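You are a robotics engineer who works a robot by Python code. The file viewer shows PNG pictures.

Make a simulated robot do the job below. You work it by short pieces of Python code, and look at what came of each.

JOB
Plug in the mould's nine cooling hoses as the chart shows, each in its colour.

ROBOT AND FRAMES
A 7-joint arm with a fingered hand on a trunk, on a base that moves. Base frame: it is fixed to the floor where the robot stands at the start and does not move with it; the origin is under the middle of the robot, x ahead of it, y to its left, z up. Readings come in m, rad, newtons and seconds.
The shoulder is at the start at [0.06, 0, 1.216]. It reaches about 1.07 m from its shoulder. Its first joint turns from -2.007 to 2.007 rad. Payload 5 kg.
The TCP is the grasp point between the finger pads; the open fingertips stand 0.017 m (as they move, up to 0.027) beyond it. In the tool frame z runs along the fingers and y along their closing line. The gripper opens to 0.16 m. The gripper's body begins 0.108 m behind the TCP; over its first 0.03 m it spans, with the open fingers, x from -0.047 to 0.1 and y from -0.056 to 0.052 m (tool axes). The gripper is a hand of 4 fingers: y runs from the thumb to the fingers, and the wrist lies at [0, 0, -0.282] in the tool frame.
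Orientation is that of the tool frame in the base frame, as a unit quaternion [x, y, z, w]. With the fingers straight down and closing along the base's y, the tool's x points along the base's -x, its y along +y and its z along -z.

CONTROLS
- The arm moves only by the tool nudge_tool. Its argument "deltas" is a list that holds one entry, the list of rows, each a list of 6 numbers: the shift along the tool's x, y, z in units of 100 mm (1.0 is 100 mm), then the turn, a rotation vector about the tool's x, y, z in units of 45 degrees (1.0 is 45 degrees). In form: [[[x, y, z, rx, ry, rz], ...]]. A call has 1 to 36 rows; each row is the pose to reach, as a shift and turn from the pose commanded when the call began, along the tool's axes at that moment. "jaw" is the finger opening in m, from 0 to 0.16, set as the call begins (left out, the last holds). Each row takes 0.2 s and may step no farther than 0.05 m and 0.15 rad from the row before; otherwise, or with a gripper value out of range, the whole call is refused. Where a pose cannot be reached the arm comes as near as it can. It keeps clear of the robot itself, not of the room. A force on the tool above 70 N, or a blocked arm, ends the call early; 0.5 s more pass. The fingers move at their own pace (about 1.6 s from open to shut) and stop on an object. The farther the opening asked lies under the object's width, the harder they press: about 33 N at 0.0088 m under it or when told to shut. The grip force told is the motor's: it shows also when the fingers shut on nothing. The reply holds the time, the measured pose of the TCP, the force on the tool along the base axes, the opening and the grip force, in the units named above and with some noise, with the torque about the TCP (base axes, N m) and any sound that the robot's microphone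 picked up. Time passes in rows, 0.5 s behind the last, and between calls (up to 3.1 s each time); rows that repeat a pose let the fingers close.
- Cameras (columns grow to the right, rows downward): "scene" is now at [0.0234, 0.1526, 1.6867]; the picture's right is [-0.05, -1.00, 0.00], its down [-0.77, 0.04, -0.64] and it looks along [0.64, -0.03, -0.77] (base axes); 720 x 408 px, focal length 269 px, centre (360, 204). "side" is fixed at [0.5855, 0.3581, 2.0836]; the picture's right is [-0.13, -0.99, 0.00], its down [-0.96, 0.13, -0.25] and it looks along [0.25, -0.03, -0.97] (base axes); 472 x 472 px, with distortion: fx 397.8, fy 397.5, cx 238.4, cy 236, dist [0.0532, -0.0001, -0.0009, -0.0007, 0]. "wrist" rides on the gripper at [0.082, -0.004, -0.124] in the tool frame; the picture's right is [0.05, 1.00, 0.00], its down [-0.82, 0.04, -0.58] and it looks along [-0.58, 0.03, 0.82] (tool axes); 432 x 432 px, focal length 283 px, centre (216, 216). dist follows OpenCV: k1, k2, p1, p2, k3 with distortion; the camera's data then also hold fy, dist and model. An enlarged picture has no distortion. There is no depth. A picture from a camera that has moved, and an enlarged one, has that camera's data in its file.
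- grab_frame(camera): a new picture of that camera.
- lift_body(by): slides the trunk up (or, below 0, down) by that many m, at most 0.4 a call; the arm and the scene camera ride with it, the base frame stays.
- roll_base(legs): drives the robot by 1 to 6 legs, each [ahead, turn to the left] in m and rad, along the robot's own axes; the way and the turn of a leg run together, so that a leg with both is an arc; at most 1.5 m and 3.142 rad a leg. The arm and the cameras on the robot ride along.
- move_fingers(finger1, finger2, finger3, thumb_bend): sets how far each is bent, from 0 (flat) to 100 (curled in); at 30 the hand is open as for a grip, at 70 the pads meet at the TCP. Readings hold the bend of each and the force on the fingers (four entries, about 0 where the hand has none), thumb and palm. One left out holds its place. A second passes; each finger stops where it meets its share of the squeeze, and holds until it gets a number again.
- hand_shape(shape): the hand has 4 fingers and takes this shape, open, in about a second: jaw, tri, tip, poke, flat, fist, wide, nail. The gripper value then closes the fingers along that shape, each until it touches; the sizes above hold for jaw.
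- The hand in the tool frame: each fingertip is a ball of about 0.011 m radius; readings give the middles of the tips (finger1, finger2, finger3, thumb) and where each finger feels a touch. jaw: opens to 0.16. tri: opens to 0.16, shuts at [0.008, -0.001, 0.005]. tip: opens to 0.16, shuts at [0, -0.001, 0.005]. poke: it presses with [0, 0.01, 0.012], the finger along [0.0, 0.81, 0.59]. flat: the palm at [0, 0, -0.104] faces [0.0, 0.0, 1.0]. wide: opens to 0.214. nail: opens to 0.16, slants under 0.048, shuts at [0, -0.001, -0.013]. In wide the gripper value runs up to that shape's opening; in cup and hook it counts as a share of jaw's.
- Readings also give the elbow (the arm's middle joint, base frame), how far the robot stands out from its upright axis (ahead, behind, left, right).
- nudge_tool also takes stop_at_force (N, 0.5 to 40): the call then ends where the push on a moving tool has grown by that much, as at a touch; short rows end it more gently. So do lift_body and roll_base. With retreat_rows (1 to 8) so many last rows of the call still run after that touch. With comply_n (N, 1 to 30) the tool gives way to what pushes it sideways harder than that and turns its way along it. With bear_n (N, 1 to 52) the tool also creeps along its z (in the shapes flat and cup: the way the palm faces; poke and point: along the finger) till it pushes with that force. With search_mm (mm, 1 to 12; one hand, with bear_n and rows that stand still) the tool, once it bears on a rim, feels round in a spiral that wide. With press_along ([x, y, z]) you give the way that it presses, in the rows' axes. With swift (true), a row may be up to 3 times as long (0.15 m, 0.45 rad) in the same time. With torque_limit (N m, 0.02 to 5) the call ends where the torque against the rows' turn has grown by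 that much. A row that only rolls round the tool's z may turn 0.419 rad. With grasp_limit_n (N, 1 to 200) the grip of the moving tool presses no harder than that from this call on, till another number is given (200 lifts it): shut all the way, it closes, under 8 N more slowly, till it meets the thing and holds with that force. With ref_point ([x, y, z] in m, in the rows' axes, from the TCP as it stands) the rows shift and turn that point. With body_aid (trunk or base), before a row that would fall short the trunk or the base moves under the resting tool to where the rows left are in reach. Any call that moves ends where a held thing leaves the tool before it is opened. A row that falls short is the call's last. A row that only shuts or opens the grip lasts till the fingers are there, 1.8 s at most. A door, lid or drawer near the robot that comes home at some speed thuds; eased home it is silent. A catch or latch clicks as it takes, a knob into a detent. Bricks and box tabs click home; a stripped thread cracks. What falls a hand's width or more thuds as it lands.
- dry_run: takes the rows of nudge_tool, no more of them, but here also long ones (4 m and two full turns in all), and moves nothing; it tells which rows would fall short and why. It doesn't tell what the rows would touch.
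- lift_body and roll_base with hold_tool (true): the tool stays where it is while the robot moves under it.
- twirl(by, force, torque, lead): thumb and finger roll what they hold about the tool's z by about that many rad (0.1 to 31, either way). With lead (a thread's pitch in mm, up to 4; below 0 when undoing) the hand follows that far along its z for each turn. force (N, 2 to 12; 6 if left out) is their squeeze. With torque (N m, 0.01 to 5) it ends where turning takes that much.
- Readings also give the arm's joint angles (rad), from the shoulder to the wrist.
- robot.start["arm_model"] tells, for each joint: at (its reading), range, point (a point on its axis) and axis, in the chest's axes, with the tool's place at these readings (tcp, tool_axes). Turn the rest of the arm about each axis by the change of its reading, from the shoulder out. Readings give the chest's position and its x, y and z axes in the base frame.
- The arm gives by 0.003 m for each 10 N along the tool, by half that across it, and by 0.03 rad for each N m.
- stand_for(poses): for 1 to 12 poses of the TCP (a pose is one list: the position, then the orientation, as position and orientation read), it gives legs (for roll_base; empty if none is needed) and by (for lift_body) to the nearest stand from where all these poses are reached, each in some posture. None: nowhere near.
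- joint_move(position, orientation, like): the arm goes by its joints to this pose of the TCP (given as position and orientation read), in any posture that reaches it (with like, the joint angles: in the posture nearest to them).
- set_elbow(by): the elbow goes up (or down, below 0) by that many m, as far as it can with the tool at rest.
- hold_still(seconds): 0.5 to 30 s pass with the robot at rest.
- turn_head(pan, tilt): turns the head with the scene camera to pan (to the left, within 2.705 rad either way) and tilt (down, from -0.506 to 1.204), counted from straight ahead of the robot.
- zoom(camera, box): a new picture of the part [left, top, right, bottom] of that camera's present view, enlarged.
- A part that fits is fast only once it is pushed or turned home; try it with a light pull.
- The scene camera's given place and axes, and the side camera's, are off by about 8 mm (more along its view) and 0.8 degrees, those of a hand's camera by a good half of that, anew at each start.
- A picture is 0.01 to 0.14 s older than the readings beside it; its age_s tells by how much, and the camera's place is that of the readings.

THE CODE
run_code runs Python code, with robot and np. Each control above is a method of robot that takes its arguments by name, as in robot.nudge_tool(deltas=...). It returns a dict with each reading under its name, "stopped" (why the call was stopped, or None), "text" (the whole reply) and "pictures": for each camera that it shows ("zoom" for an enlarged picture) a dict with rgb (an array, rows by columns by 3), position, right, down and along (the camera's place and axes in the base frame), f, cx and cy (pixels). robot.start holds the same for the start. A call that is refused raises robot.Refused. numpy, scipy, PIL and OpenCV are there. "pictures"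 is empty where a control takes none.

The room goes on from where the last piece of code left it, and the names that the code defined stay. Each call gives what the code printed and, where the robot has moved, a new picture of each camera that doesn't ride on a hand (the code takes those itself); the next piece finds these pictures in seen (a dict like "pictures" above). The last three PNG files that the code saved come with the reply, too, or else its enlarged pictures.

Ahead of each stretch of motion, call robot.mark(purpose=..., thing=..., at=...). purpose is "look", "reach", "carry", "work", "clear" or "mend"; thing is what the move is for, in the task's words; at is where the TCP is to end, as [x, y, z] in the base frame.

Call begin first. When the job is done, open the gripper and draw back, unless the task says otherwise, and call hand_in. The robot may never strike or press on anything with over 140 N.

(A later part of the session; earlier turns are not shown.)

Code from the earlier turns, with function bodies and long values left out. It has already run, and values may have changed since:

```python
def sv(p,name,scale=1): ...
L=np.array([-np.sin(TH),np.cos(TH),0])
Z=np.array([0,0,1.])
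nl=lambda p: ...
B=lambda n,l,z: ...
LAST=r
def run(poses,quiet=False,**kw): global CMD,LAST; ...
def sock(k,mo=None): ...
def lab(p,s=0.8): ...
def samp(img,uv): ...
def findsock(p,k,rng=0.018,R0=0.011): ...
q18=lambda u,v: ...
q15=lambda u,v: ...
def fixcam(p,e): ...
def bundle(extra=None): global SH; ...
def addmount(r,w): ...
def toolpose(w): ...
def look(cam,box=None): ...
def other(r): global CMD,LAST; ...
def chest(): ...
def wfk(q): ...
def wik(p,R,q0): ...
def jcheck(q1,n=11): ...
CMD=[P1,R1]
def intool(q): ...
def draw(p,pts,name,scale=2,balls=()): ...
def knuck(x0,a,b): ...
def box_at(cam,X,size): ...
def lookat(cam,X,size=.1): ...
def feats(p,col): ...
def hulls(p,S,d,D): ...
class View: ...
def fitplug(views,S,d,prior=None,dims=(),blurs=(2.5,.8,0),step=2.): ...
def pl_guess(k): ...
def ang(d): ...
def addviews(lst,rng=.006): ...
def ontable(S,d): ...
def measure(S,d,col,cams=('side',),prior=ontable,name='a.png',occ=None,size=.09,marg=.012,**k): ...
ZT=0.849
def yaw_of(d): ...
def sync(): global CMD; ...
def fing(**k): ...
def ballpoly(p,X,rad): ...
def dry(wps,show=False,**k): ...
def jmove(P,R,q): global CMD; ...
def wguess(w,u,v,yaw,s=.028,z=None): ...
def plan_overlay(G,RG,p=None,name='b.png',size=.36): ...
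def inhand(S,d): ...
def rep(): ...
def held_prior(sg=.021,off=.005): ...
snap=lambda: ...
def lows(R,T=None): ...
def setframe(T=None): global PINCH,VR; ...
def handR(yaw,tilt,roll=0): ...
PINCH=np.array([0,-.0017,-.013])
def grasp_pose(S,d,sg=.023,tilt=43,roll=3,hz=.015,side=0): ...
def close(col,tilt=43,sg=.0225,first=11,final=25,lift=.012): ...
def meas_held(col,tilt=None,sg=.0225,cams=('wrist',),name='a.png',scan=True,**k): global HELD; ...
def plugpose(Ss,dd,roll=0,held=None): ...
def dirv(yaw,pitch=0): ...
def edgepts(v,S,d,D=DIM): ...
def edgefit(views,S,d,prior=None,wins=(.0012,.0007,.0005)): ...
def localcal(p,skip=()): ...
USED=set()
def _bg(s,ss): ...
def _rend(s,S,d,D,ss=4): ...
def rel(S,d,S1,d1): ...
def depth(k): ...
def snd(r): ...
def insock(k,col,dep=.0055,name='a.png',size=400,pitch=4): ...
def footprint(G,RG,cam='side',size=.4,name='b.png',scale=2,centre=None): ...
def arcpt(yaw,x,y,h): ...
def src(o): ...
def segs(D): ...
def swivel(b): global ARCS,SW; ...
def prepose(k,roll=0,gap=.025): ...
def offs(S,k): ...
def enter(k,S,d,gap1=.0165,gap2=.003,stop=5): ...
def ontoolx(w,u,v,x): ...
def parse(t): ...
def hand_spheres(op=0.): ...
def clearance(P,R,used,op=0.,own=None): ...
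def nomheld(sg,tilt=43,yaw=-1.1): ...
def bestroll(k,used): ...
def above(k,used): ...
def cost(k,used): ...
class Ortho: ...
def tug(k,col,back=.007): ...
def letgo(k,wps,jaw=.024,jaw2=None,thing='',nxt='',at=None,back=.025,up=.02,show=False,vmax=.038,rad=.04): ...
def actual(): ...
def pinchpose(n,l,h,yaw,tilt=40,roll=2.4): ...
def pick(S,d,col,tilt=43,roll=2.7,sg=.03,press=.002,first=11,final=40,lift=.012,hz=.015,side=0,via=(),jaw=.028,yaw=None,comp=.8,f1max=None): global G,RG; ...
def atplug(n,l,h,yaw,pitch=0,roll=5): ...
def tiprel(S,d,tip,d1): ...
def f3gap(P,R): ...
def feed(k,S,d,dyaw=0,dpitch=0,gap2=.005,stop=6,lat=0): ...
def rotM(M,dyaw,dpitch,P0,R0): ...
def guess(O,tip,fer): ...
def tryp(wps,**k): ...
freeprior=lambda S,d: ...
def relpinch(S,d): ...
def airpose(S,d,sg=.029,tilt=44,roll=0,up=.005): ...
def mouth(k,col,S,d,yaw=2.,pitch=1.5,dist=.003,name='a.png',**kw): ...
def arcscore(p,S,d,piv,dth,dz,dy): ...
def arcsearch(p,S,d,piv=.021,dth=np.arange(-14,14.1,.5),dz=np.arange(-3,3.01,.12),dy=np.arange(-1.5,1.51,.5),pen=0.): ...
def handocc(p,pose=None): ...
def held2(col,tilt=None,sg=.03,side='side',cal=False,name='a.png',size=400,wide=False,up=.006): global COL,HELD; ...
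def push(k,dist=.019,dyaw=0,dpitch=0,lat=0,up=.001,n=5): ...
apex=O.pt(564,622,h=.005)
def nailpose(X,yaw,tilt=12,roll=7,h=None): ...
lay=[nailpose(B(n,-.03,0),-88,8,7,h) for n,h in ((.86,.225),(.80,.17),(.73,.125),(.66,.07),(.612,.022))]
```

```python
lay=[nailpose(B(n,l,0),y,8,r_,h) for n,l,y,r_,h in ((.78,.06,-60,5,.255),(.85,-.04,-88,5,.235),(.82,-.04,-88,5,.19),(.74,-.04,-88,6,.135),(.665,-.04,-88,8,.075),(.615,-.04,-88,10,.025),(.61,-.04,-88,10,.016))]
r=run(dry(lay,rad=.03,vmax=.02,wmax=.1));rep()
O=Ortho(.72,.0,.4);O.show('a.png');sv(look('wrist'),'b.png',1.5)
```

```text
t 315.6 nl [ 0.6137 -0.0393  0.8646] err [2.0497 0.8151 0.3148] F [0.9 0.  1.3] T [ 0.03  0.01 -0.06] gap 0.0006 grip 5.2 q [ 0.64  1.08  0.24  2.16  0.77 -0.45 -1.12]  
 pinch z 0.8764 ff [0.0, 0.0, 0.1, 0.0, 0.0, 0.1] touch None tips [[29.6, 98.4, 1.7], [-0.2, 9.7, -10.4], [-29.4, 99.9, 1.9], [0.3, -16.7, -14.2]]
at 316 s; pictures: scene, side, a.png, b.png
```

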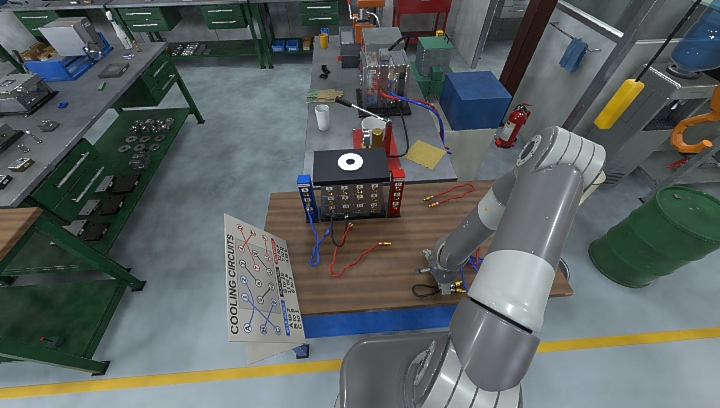

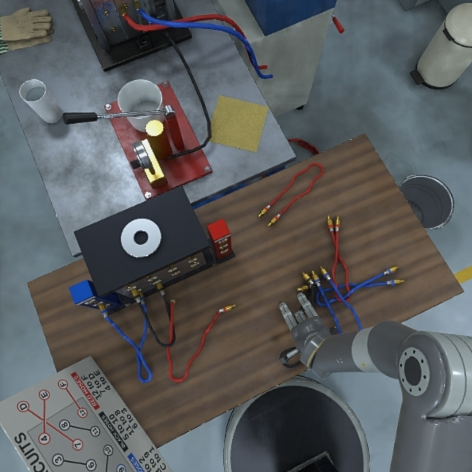

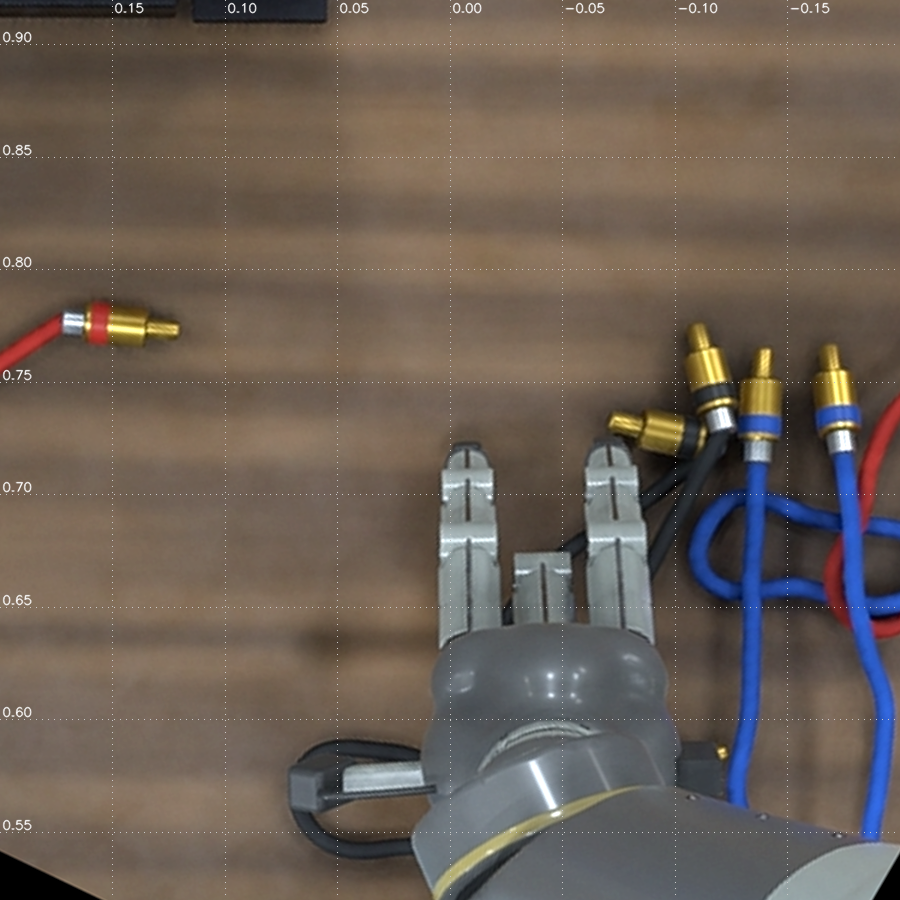

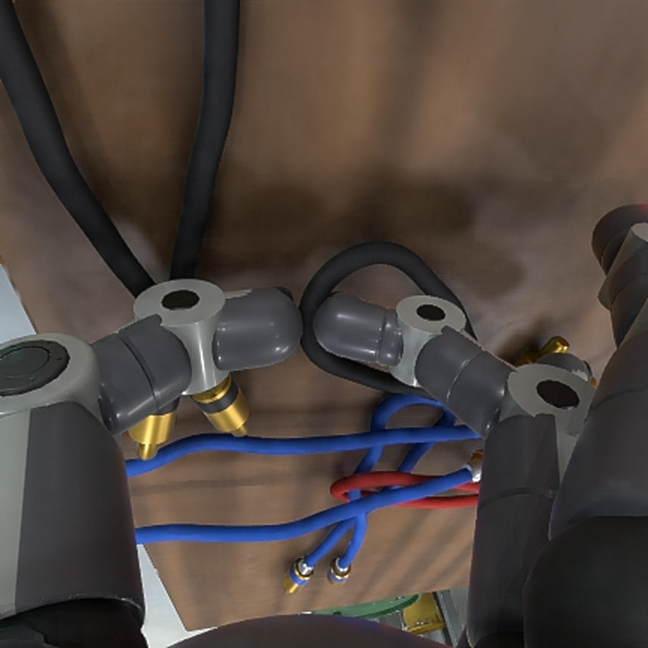

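```python
robot.mark(purpose='mend',thing='black hose: draw its plugs away from the blue one',at=B(.565,.19,ZT+.016).tolist())
wps=[nailpose(B(n,l,0),y,8,r_,h) for n,l,y,r_,h in ((.605,.0,-95,10,.03),(.59,.09,-112,10,.03),(.567,.18,-118,10,.022),(.562,.195,-118,10,.014))]
r=run(dry(wps,rad=.03,vmax=.022,wmax=.1,show=True));rep()
O=Ortho(.68,.08,.4);O.show('a.png');sv(look('wrist'),'b.png',1.5)
```

```text
12 rows
[[ 0.62  1.07  0.26  2.19  0.81 -0.48 -1.07  0.  ]
 [ 0.51  1.06  0.33  2.25  1.03 -0.61 -0.85  0.  ]
 [ 0.39  1.1   0.41  2.27  1.22 -0.73 -0.63  0.  ]
 [ 0.26  1.14  0.47  2.26  1.34 -0.81 -0.45  0.  ]]
t 318.5 nl [0.5605 0.1935 0.8605] err [-2.8749 -0.6432 -1.7852] F [0.3 0.1 1.6] T [ 0.03  0.02 -0.03] gap 0.0 grip 4.6 q [ 0.2   1.19  0.49  2.25  1.36 -0.86 -0.36]  
 pinch z 0.8742 ff [0.0, 0.0, 0.0, 0.0, 0.0, 0.0] touch None tips [[29.9, 94.3, 5.0], [-0.2, 9.7, -10.4], [-30.5, 93.4, 5.2], [0.3, -16.7, -14.2]]
at 319 s; pictures: scene, side, a.png, b.png
```

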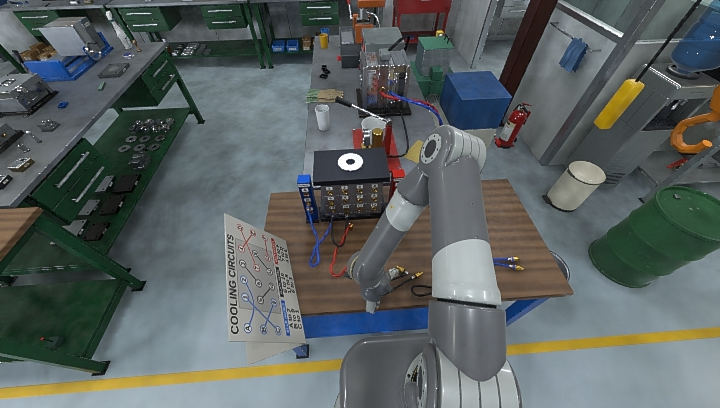

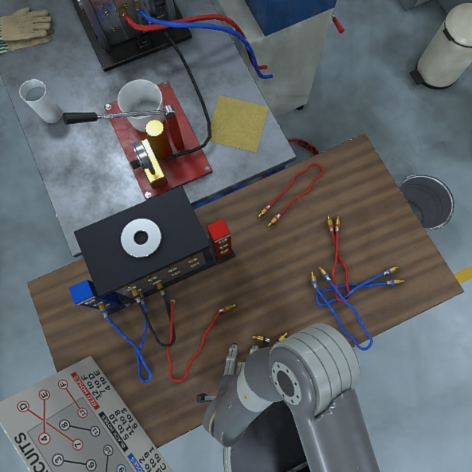

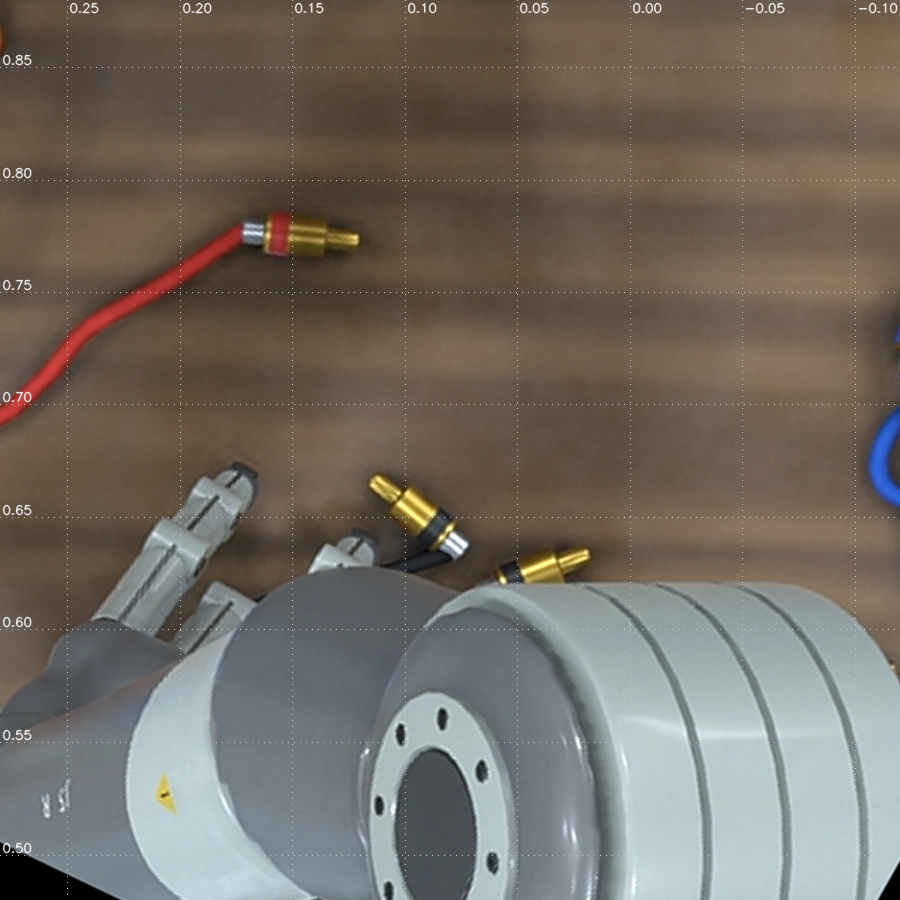

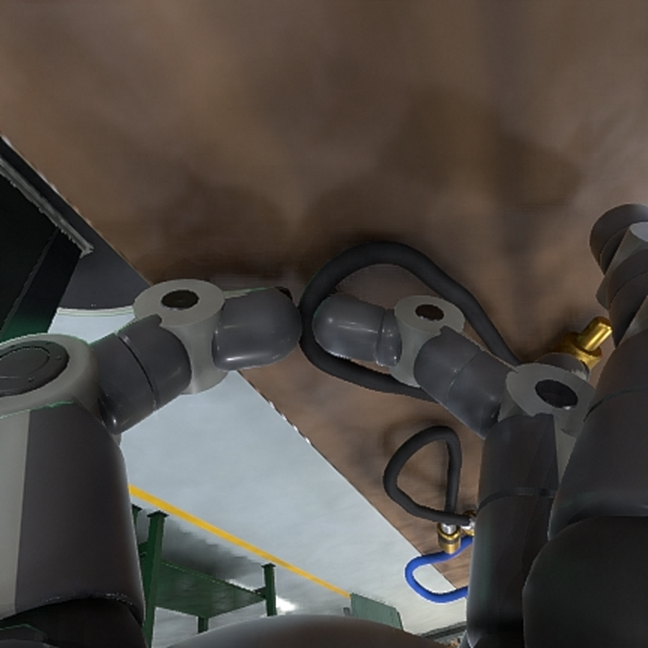

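```python
COL='r';swivel(True)
S,d,im=measure(*guess(O,(359,240),(243,233)),'r',name='c.png');Sp,dp=S,d
def swingpath(S,d,yaw1,hy0,hy1,x=.033,lag=.0055,h=.017,tilt=40,roll=2.6,n=4,drift=.003):
    piv=S-d*.037;ya=yaw_of(d);sg_=np.sign(yaw1-ya);out=[]
    for t in np.linspace(0,1,n+1):
        y=ya+(yaw1-ya)*t;dd=dirv(y,0);X=piv+dd*x+np.cross(Z,dd)*sg_*(lag*min(1,t*n)+drift*t);X[2]=ZT+h
        R=handR(hy0+(hy1-hy0)*t,tilt,roll);out.append((X-R@PINCH,R))
    d1=dirv(yaw1,0);S1=piv+d1*.037+np.cross(Z,d1)*sg_*drift;S1[2]=ZT+.009
    return out,S1,d1
sw,S1,d1=swingpath(S,d,-50,-72,-55)
G,RG=grasp_pose(S1,d1,sg=.03,tilt=41,roll=2.5)
O=Ortho(.78,.2,.36);O.show('a.png',hands=[(*sw[0],.009),(G,RG,.009)],plugs=[(S1,d1)],hmax=.05)
print(clearance(*sw[0],USED,op=.009)[:4]);print(clearance(*sw[-1],USED,op=.009)[:4])
```

```text
plug [0.7739 0.1346 0.8583] (-95.8, 1.0) 165
[(np.float64(-0.0001604018797824354), 'f1-bench'), (np.float64(0.01324302427407201), 'f3-face'), (np.float64(0.015995531901312424), 'f1-base'), (np.float64(0.046382615905398966), 'f3-mfR')]
[(np.float64(-0.0054067101479407355), 'f3-face'), (np.float64(-0.0001604018797824354), 'f1-bench'), (np.float64(0.009709289676194974), 'f1-base'), (np.float64(0.05092783607230618), 'f1-10')]
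at 319 s; pictures: c.png, a.png
```

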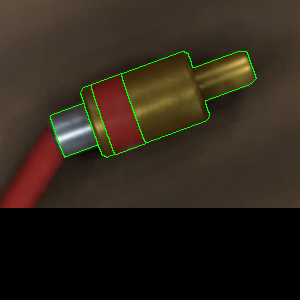

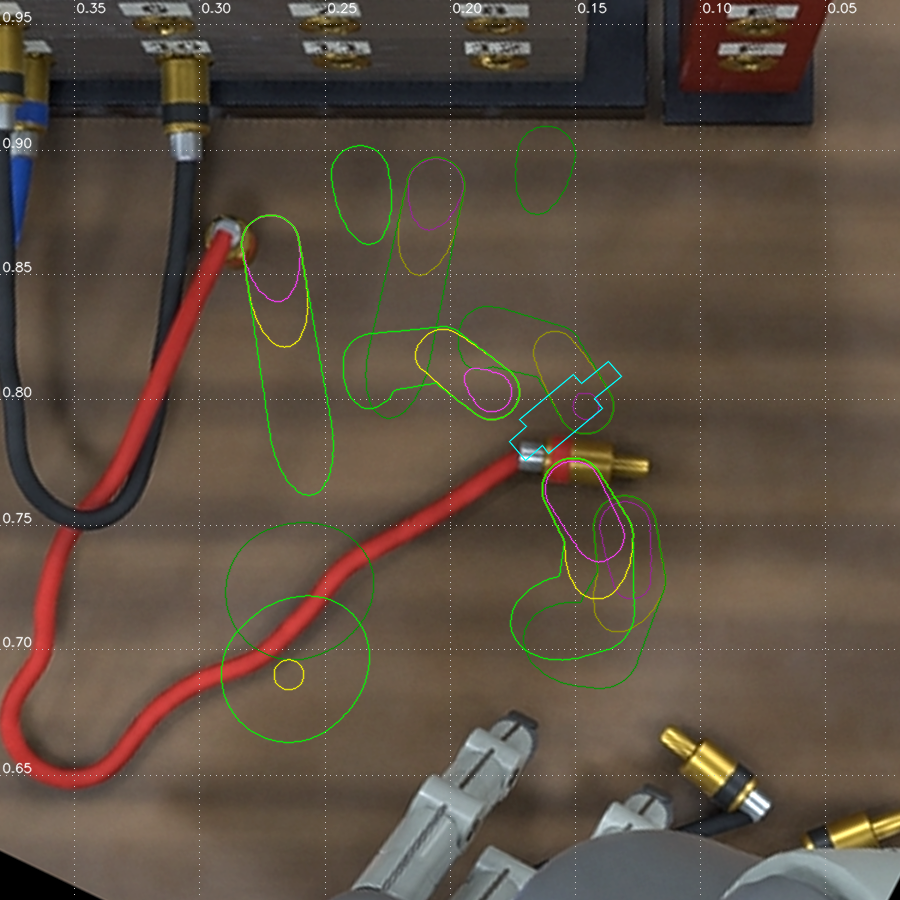

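```python
def tippath(S,d,yaw1,hy0,hy1,tip,x=.033,h=.0155,tilt=40,roll=2.6,n=4,drift=.002,op=.013):
    """one fingertip ('th' turns the plug left, 'f2' right) pushes the plug round its ferrule"""
    piv=S-d*.037;ya=yaw_of(d);sg_=1 if tip=='th' else -1;out=[]
    tp=np.array([0,-.018-op,-.0141]) if tip=='th' else np.array([0,.0155+op,-.012]);rr=.0205 if tip=='th' else .0185
    for t in np.linspace(0,1,n+1):
        y=ya+(yaw1-ya)*t;dd=dirv(y,0);X=piv+dd*x+np.cross(Z,dd)*sg_*(-rr-.005*max(0,1-t*n)+drift*t);X[2]=ZT+h+(.0025 if tip=='f2' else 0)
        R=handR(hy0+(hy1-hy0)*t,tilt,roll);out.append((X-R@tp,R))
    d1=dirv(yaw1,0);S1=piv+d1*.037+np.cross(Z,d1)*sg_*drift;S1[2]=ZT+.009
    return out,S1,d1
sw,S1,d1=tippath(Sp,dp,-57,-62,-43,'th',op=.0125,tilt=39,roll=2.8)
G,RG=grasp_pose(S1,d1,sg=.029,tilt=41,roll=2.5)
print([clearance(*x,USED,op=.012)[1] for x in sw])
P0,R0=CMD
robot.mark(purpose='clear',thing='black hose',at=(P0+Z*.05).tolist())
poses=dry([(P0+Z*.05,R0),nailpose(B(.70,.15,0),-85,22,5,.10),(sw[0][0]+Z*.045-L*.01,sw[0][1]),(sw[0][0]+Z*.02,sw[0][1])],rad=.03,vmax=.03,show=True)
r=run([tuple(CMD)]*2+poses[:2],jaw=.034,quiet=True)
robot.mark(purpose='reach',thing='red hose, first plug',at=sw[0][0].tolist())
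r=run(poses[2:]);rep()
S,d,im=measure(Sp,dp,'r',cams=('side','wrist'),occ=handocc);print(nl(actual()[0]-CMD[0])*1e3)
```

```text
[(np.float64(0.019317110742707918), 'f3-face'), (np.float64(0.013621091156128941), 'f3-face'), (np.float64(0.013360943523047012), 'f3-face'), (np.float64(0.013730672448618968), 'f3-face'), (np.float64(0.014901859346294503), 'f3-face')]
13 rows
[[ 0.2   1.15  0.51  2.26  1.4  -0.85 -0.39  0.  ]
 [ 0.2   1.01  0.52  2.22  1.66 -0.83 -0.83  0.  ]
 [ 0.2   1.02  0.53  2.03  1.86 -0.95 -1.38  0.  ]
 [ 0.08  1.14  0.44  1.89  1.69 -1.08 -1.46  0.  ]
 [-0.01  1.27  0.38  1.78  1.56 -1.14 -1.45  0.  ]]
t 323.9 nl [0.7804 0.1493 0.8772] err [-0.1083  0.1313  0.7366] F [ 0.2 -0.6  0. ] T [ 0.01  0.02 -0.02] gap 0.0334 grip 0.1 q [-0.    1.27  0.38  1.79  1.55 -1.15 -1.44]  
 pinch z 0.8865 ff [0.1, 0.0, 0.0, 0.0, 0.0, 0.0] touch None tips [[29.7, 125.8, -15.7], [-0.3, 26.8, -11.3], [-30.5, 123.5, -15.4], [-0.5, -29.9, -14.3]]
plug [0.7741 0.1351 0.8585] (-97.2, -0.7) 330
[-0.3383  1.5557  0.3296]
at 324 s; pictures: scene, side, a.png
```

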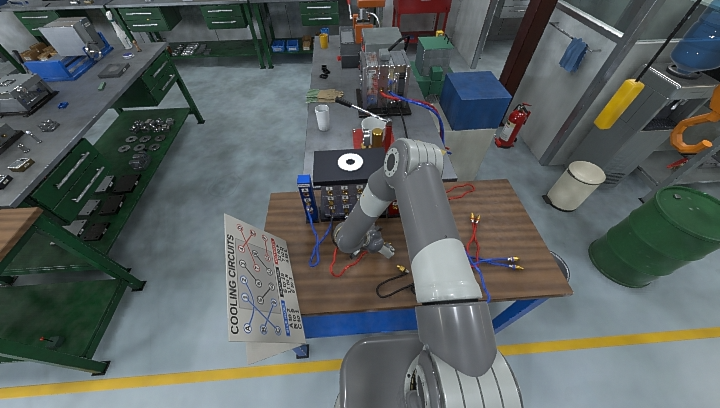

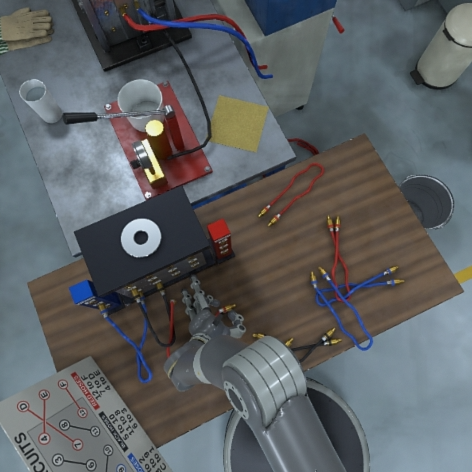

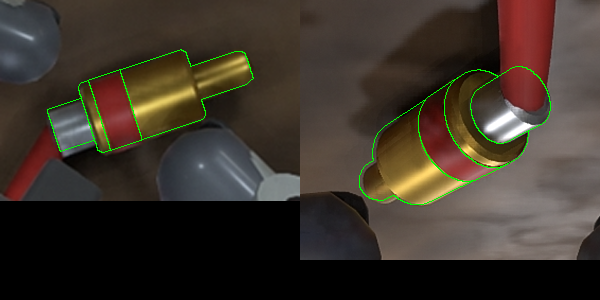

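```python
robot.mark(purpose='work',thing='red hose, first plug: turn it toward the mould',at=(G+Z*.012).tolist())
r=run(dry(sw+[(G+Z*.012,RG)],rad=.004,vmax=.009,wmax=.1));rep()
S,d,im=measure(S1,d1,'r',cams=('side','wrist'),occ=handocc,marg=.02)
G,RG=grasp_pose(S,d,sg=.029,tilt=41,roll=2.5);print(clearance(G,RG,USED,op=.009)[:4])
O=Ortho(.78,.2,.36);O.show('b.png',hands=[(G,RG,.009)],plugs=[(S,d)],hmax=.05)
```

```text
t 326.0 nl [0.7905 0.1606 0.8654] err [-0.144   0.2735 -0.9948] F [-0.7 -0.6 -0.1] T [-0.02 -0.02 -0.03] gap 0.0338 grip 0.1 q [-0.03  1.3   0.37  1.77  1.49 -1.16 -1.46]  
 pinch z 0.8757 ff [0.0, 0.0, 0.1, 0.0, 0.0, 0.0] touch None tips [[29.7, 125.8, -15.7], [0.4, 28.2, -10.5], [-30.5, 123.5, -15.4], [-0.5, -29.9, -14.3]]
plug [0.804  0.1493 0.8589] (-70.2, -3.7) 503
[(np.float64(-0.005549129201360743), 'f3-face'), (np.float64(-0.002895804185860263), 'f1-bench'), (np.float64(-0.0016082461734346475), 'f1-base'), (np.float64(0.04163461465187643), 'f1-10')]
at 326 s; pictures: scene, side, a.png, b.png
```

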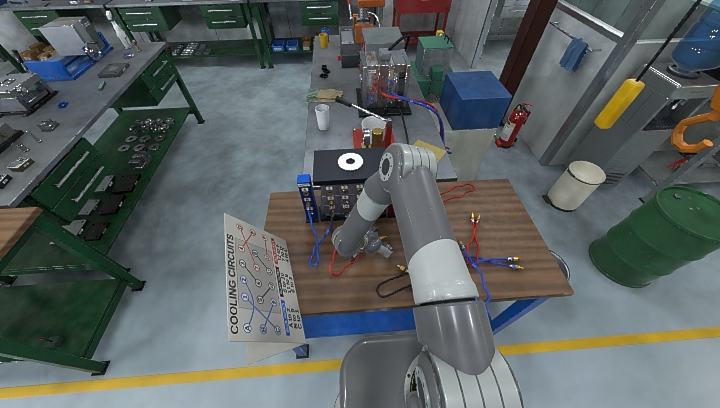

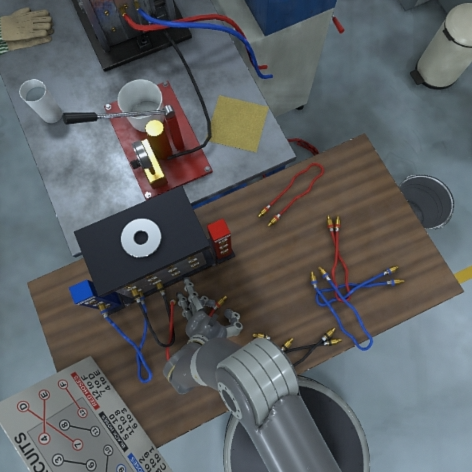

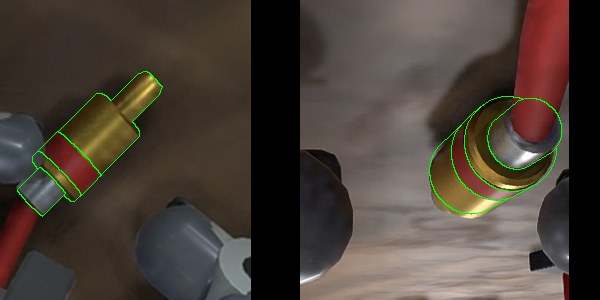

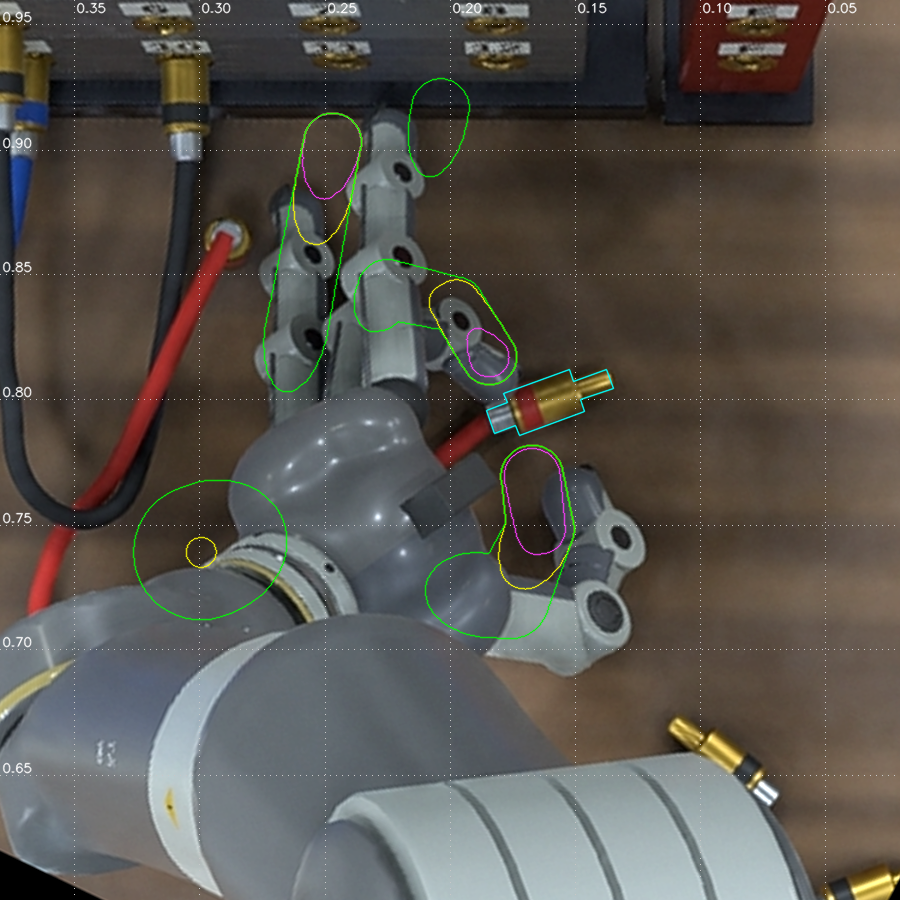

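```python
Sp,dp=S,d
Rs=handR(-52,39,2.6);tp=np.array([0,.0282,-.0105]);lf=np.cross(Z,dp)
def f2at(X,h): X=X.copy();X[2]=ZT+h;return X-Rs@tp,Rs
X0=Sp-dp*.028+lf*.025
d1=dirv(-58,0);S1=Sp-lf*.008-dp*.002
G,RG=grasp_pose(S1,d1,sg=.029,tilt=41,roll=2.5)
w=[f2at(X0,.028),f2at(X0,.018),f2at(X0-lf*.022,.018),(G+Z*.012,RG)]
print([clearance(*x,USED,op=.012)[1] for x in w])
r=run(dry(w,rad=.004,vmax=.008,wmax=.1));rep()
S,d,im=measure(S1,d1,'r',cams=('side','wrist'),occ=handocc,marg=.02)
G,RG=grasp_pose(S,d,sg=.029,tilt=41,roll=2.5);print(clearance(G,RG,USED,op=.009)[:4])
O=Ortho(.78,.2,.36);O.show('b.png',hands=[(G,RG,.009)],plugs=[(S,d)],hmax=.05)
```

```text
[(np.float64(0.01059809300995036), 'f1-bench'), (np.float64(0.008840730136139043), 'f3-face'), (np.float64(0.027561969901188293), 'f3-base'), (np.float64(0.016861932680598792), 'f3-face')]
t 328.5 nl [0.7863 0.1679 0.8665] err [-1.123   0.3971  0.1052] F [ 0.6  0.4 -0.3] T [-0.01  0.    0.  ] gap 0.0339 grip 0.1 q [-0.04  1.31  0.38  1.76  1.52 -1.18 -1.45]  
 pinch z 0.8765 ff [0.1, 0.0, 0.0, 0.1, 0.0, 0.1] touch None tips [[30.2, 123.8, -13.7], [0.4, 28.2, -10.5], [-30.5, 123.5, -15.4], [-0.5, -29.9, -14.3]]
plug [0.8149 0.1592 0.8587] (-51.0, -2.7) 524
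[(np.float64(-0.002895804185860263), 'f1-bench'), (np.float64(0.008104745351587415), 'f3-face'), (np.float64(0.01244134439284299), 'f3-base'), (np.float64(0.03335441453631008), 'f3-10')]
at 329 s; pictures: scene, side, a.png, b.png
```

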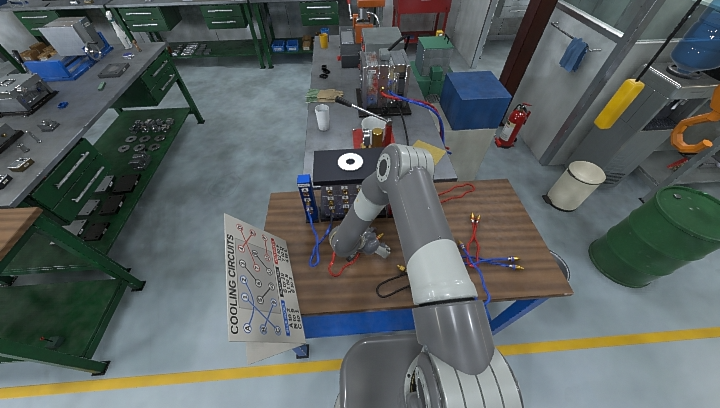

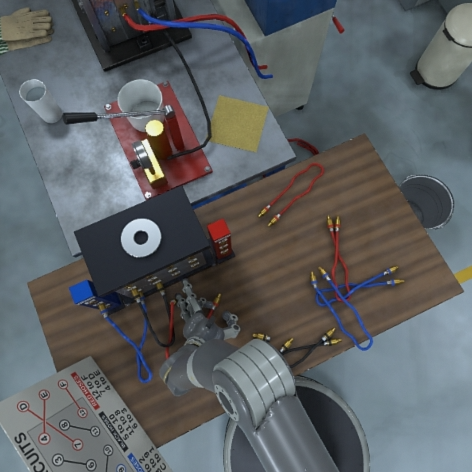

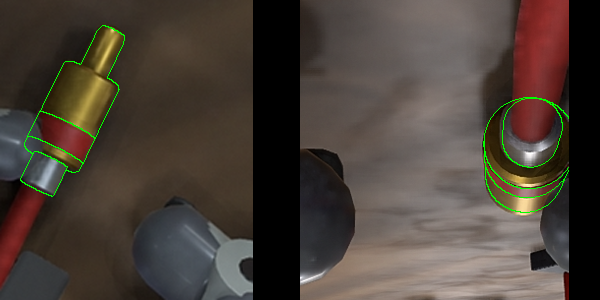

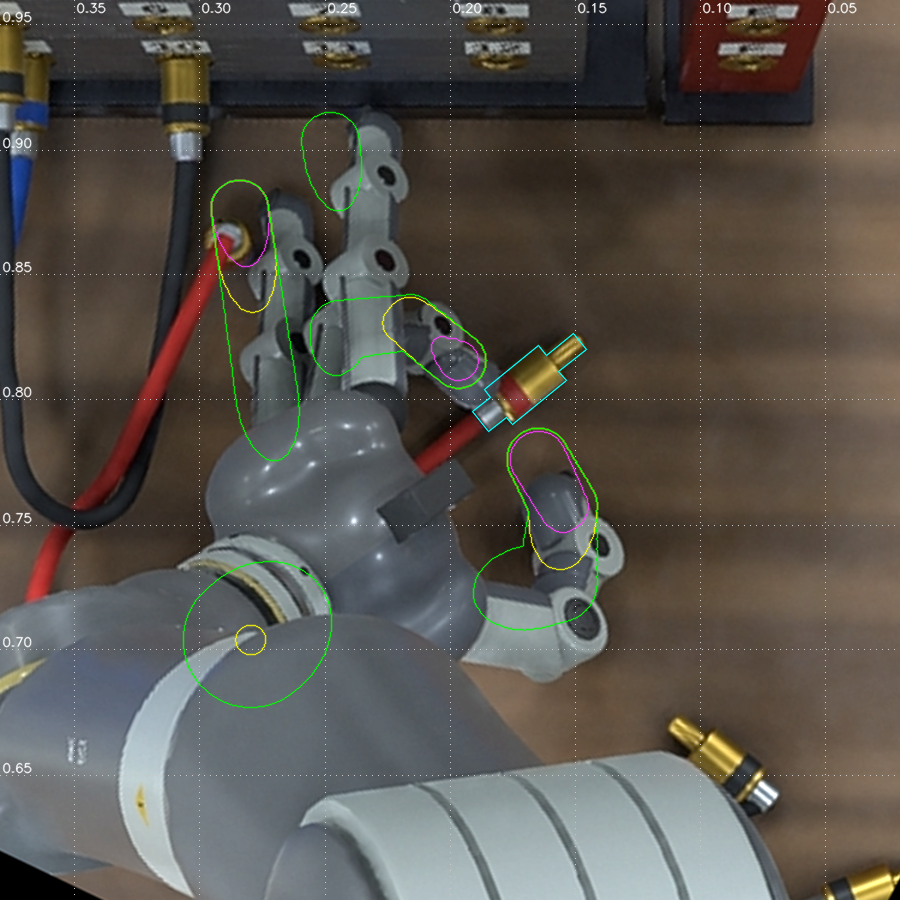

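```python
def settle(S,d,col,tilt=41,roll=2.5,sg=.029,press=.002,hz=.015,side=0,via=(),jaw=.028,yaw=None,comp=.8,cams=('side','wrist'),name='a.png'):
    global G,RG
    G,RG=grasp_pose(S,d,sg=sg,tilt=tilt,roll=roll,hz=hz,side=side)
    if yaw is not None:
        R2=handR(yaw,tilt,roll);G=G+RG@PINCH-R2@PINCH;RG=R2
    G=G-(actual()[0]-CMD[0])*np.array([1,1,0])*comp
    kw={} if abs(LAST['finger_gap']-jaw)<.003 else dict(jaw=jaw)
    r=run(dry(list(via)+[(G+Z*.008,RG),(G-Z*press,RG)],rad=.004,vmax=.008 if not via else .015,wmax=.1),**kw);rep()
    S,d,im=measure(S,d,col,cams=cams,occ=handocc,name=name);relpinch(S,d)
    P,R=actual();v=P+R@np.array([0,-.0012,-.013])-S;y=np.cross(Z,d);y/=np.linalg.norm(y)
    ok=(P+R@PINCH)[2]<ZT+hz+.0032 and r['finger forces'][4]>.8 and r['finger forces'][1]<1.5 and abs(v@y)<.0055 and abs(-v@d-sg)<.004 and abs(d@R[:,1])<.17
    print('ok',ok);return ok,S,d
robot.mark(purpose='reach',thing='red hose, first plug',at=G.tolist())
ok,S,d=settle(S,d,'r',yaw=-53,side=.001)
if ok:
    ok=close('r')
    if ok: S,d,im=held2('r',tilt=43,sg=.03,name='b.png')
sv(look('wrist'),'c.png',1.5)
```

```text
t 329.9 nl [0.8028 0.176  0.8547] err [-1.161   0.2516  2.3052] F [-1.1 -1.3  8.9] T [ 0.12  0.02 -0.05] gap 0.0285 grip 0.0 q [-0.03  1.35  0.38  1.72  1.43 -1.16 -1.48]  
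 pinch z 0.8651 ff [2.1, 0.4, 0.0, 0.0, 6.6, 0.1] touch [[0.0361, 0.1247, -0.0092], [0.002, 0.0149, -0.0082], None, [0.0069, -0.0271, -0.0028]] tips [[30.4, 126.1, -16.2], [-0.2, 24.1, -12.2], [-29.8, 122.4, -12.1], [0.0, -25.9, -13.9]]
plug [0.8229 0.1662 0.8578] (-45.3, -3.5) 420
pinch back 30.2 left -8.6 up 5.2 | tilt 45.0 yaw 4.9
ok False
at 331 s; pictures: scene, side, a.png, c.png
```

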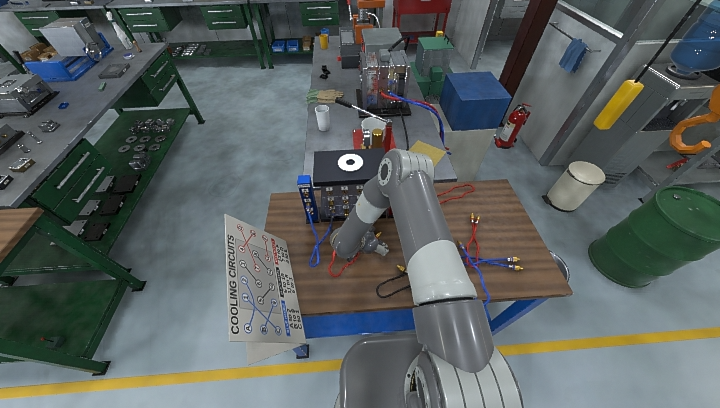

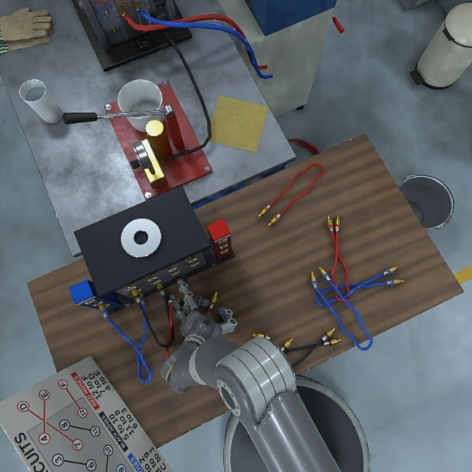

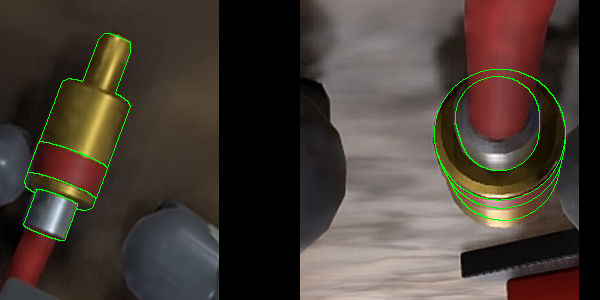

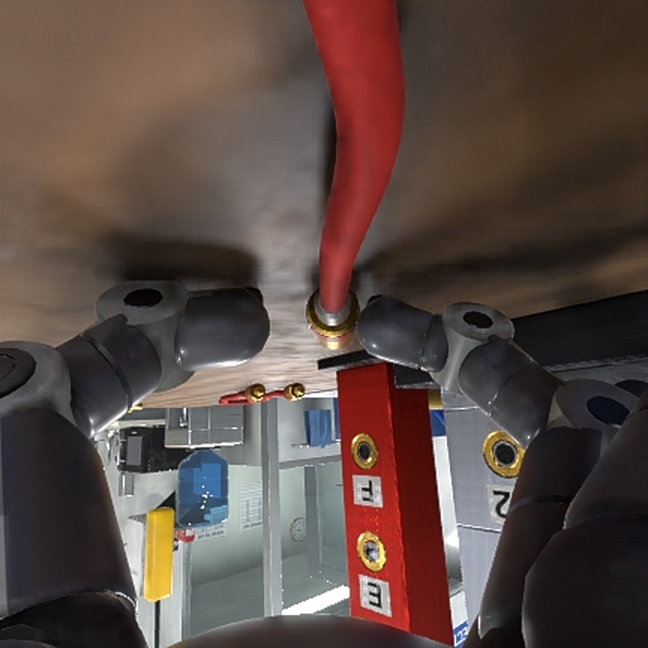

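```python
ok=close('r')
if ok: S,d,im=held2('r',tilt=43,sg=.03,name='b.png')
sv(look('wrist'),'c.png',1.5)
```

```text
pinch z 0.8651 ff [4.0, 8.5, 0.1, 0.0, 9.8, 0.1] touch [[0.0362, 0.1239, -0.0076], [-0.0014, 0.0063, -0.0064], None, [0.0013, -0.0118, -0.0089]] tips [[30.0, 123.8, -14.4], [-0.1, 13.2, -11.5], [-30.0, 111.8, -3.5], [-0.3, -19.7, -14.0]]
 pinch z 0.8760 ff [4.2, 20.9, 0.0, 0.1, 20.9, 0.1] touch [[0.0359, 0.1018, 0.0056], [0.0011, 0.0063, -0.001], None, [0.0021, -0.0107, -0.0018]] tips [[30.1, 103.6, -0.9], [-0.1, 13.2, -11.5], [-30.2, 95.0, 3.7], [-0.3, -19.7, -14.0]]
 pinch z 0.8751 ff [0.3, 20.9, 0.1, 0.0, 20.9, 0.0] touch [None, [0.0006, 0.0061, -0.0028], None, [0.002, -0.0113, -0.0017]] tips [[30.2, 126.1, -15.9], [-0.1, 13.2, -11.5], [-30.2, 125.0, -14.1], [-0.3, -19.7, -14.0]]
plug [0.8146 0.1598 0.8661] (-49.1, 0.9) (25.9, 3.0, -2.9, -1.0, 'alt', 15.5) (26.7, 0.0, 0.0, -0.0) | back 29.1 up 9.3, y -1.8, tilt 40.4 yaw 1.4
at 336 s; pictures: scene, side, b.png, c.png
```

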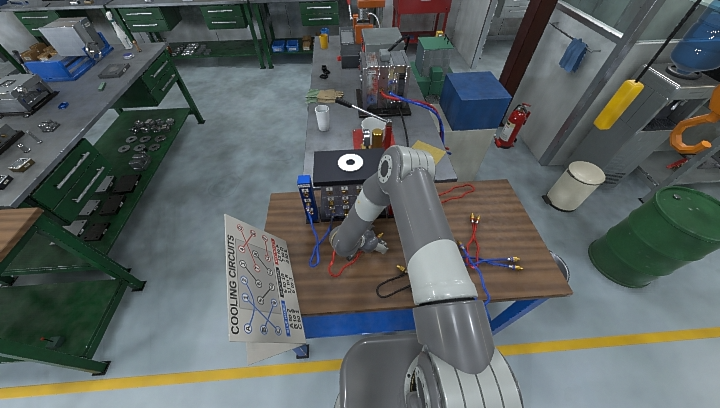

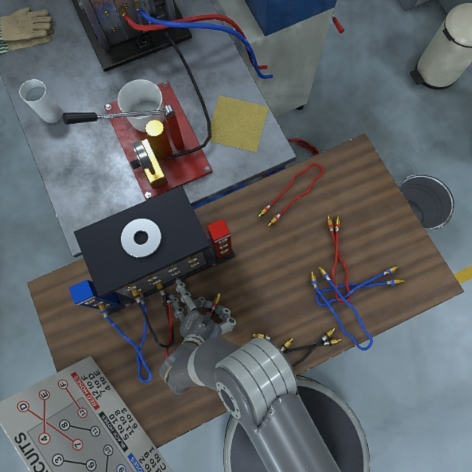

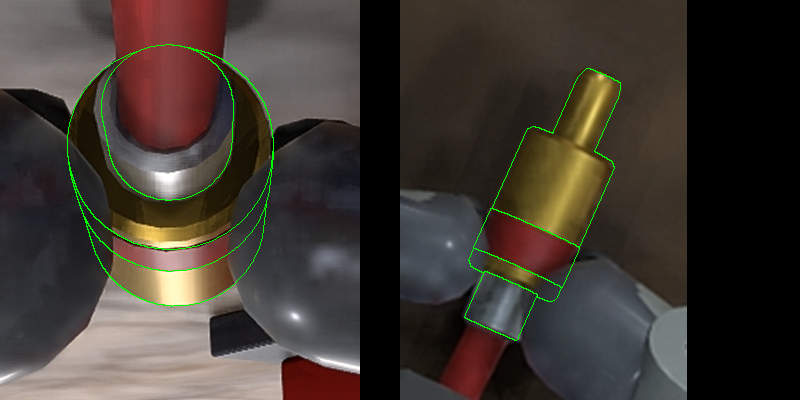

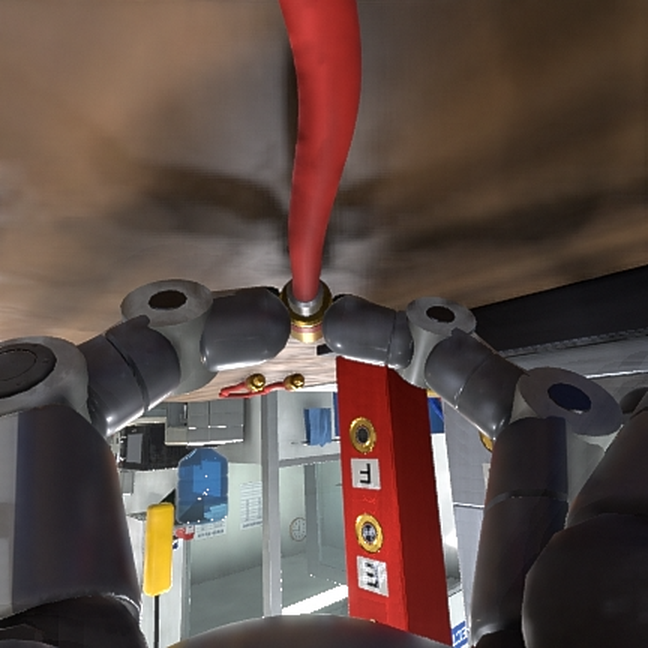

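```python
wps=[atplug(.80,.13,.045,-55,3),atplug(.765,.0,.08,-68,4),atplug(.74,-.075,.09,-75,4)]
robot.mark(purpose='carry',thing='red hose, first plug: draw it out of the black loop, to port F',at=wps[-1][0].tolist())
poses=dry(wps,rad=.03,vmax=.025,show=True);print(min(clearance(*x,USED)[0] for x in poses[2:]))
r=run(poses);rep()
O=Ortho(.74,.2,.45);O.show('a.png');sv(lookat('scene',B(.76,.27,ZT+.04),.35),'b.png',1.5)
S,d,im=held2('r',name='c.png')
```

```text
12 rows
[[-0.03  1.3   0.38  1.76  1.47 -1.18 -1.47  0.  ]
 [ 0.02  1.23  0.35  1.84  1.54 -1.2  -1.4   0.  ]
 [ 0.11  1.17  0.32  1.9   1.55 -1.18 -1.38  0.  ]
 [ 0.2   1.13  0.28  1.93  1.55 -1.14 -1.37  0.  ]]
(np.float64(0.017145062399131238), 'f3-face')
t 338.6 nl [ 0.7375 -0.0543  0.9369] err [ 1.1757  0.0391 -0.3925] F [-0.   1.5 -0.3] T [ 0.03  0.01 -0.01] gap 0.1336 grip 21.4 q [ 0.24  1.11  0.26  1.94  1.54 -1.11 -1.4 ]  
 pinch z 0.9452 ff [0.1, 21.2, 0.0, 0.0, 21.0, 0.1] touch [None, [0.0022, 0.0058, -0.0013], None, [0.0023, -0.0113, -0.002]] tips [[30.2, 126.1, -15.9], [-0.1, 13.2, -11.5], [-29.6, 126.3, -17.6], [-0.3, -19.7, -14.0]]
plug [ 0.7417 -0.0748  0.9378] (-74.8, 3.4) (30.3, 0.0, 0.1, 0.0, 'alt', 17.6) (30.9, 0.0, 0.1, -0.0) | back 27.7 up 8.8, y -1.9, tilt 40.8 yaw 1.1
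at 339 s; pictures: scene, side, a.png, b.png, c.png
```

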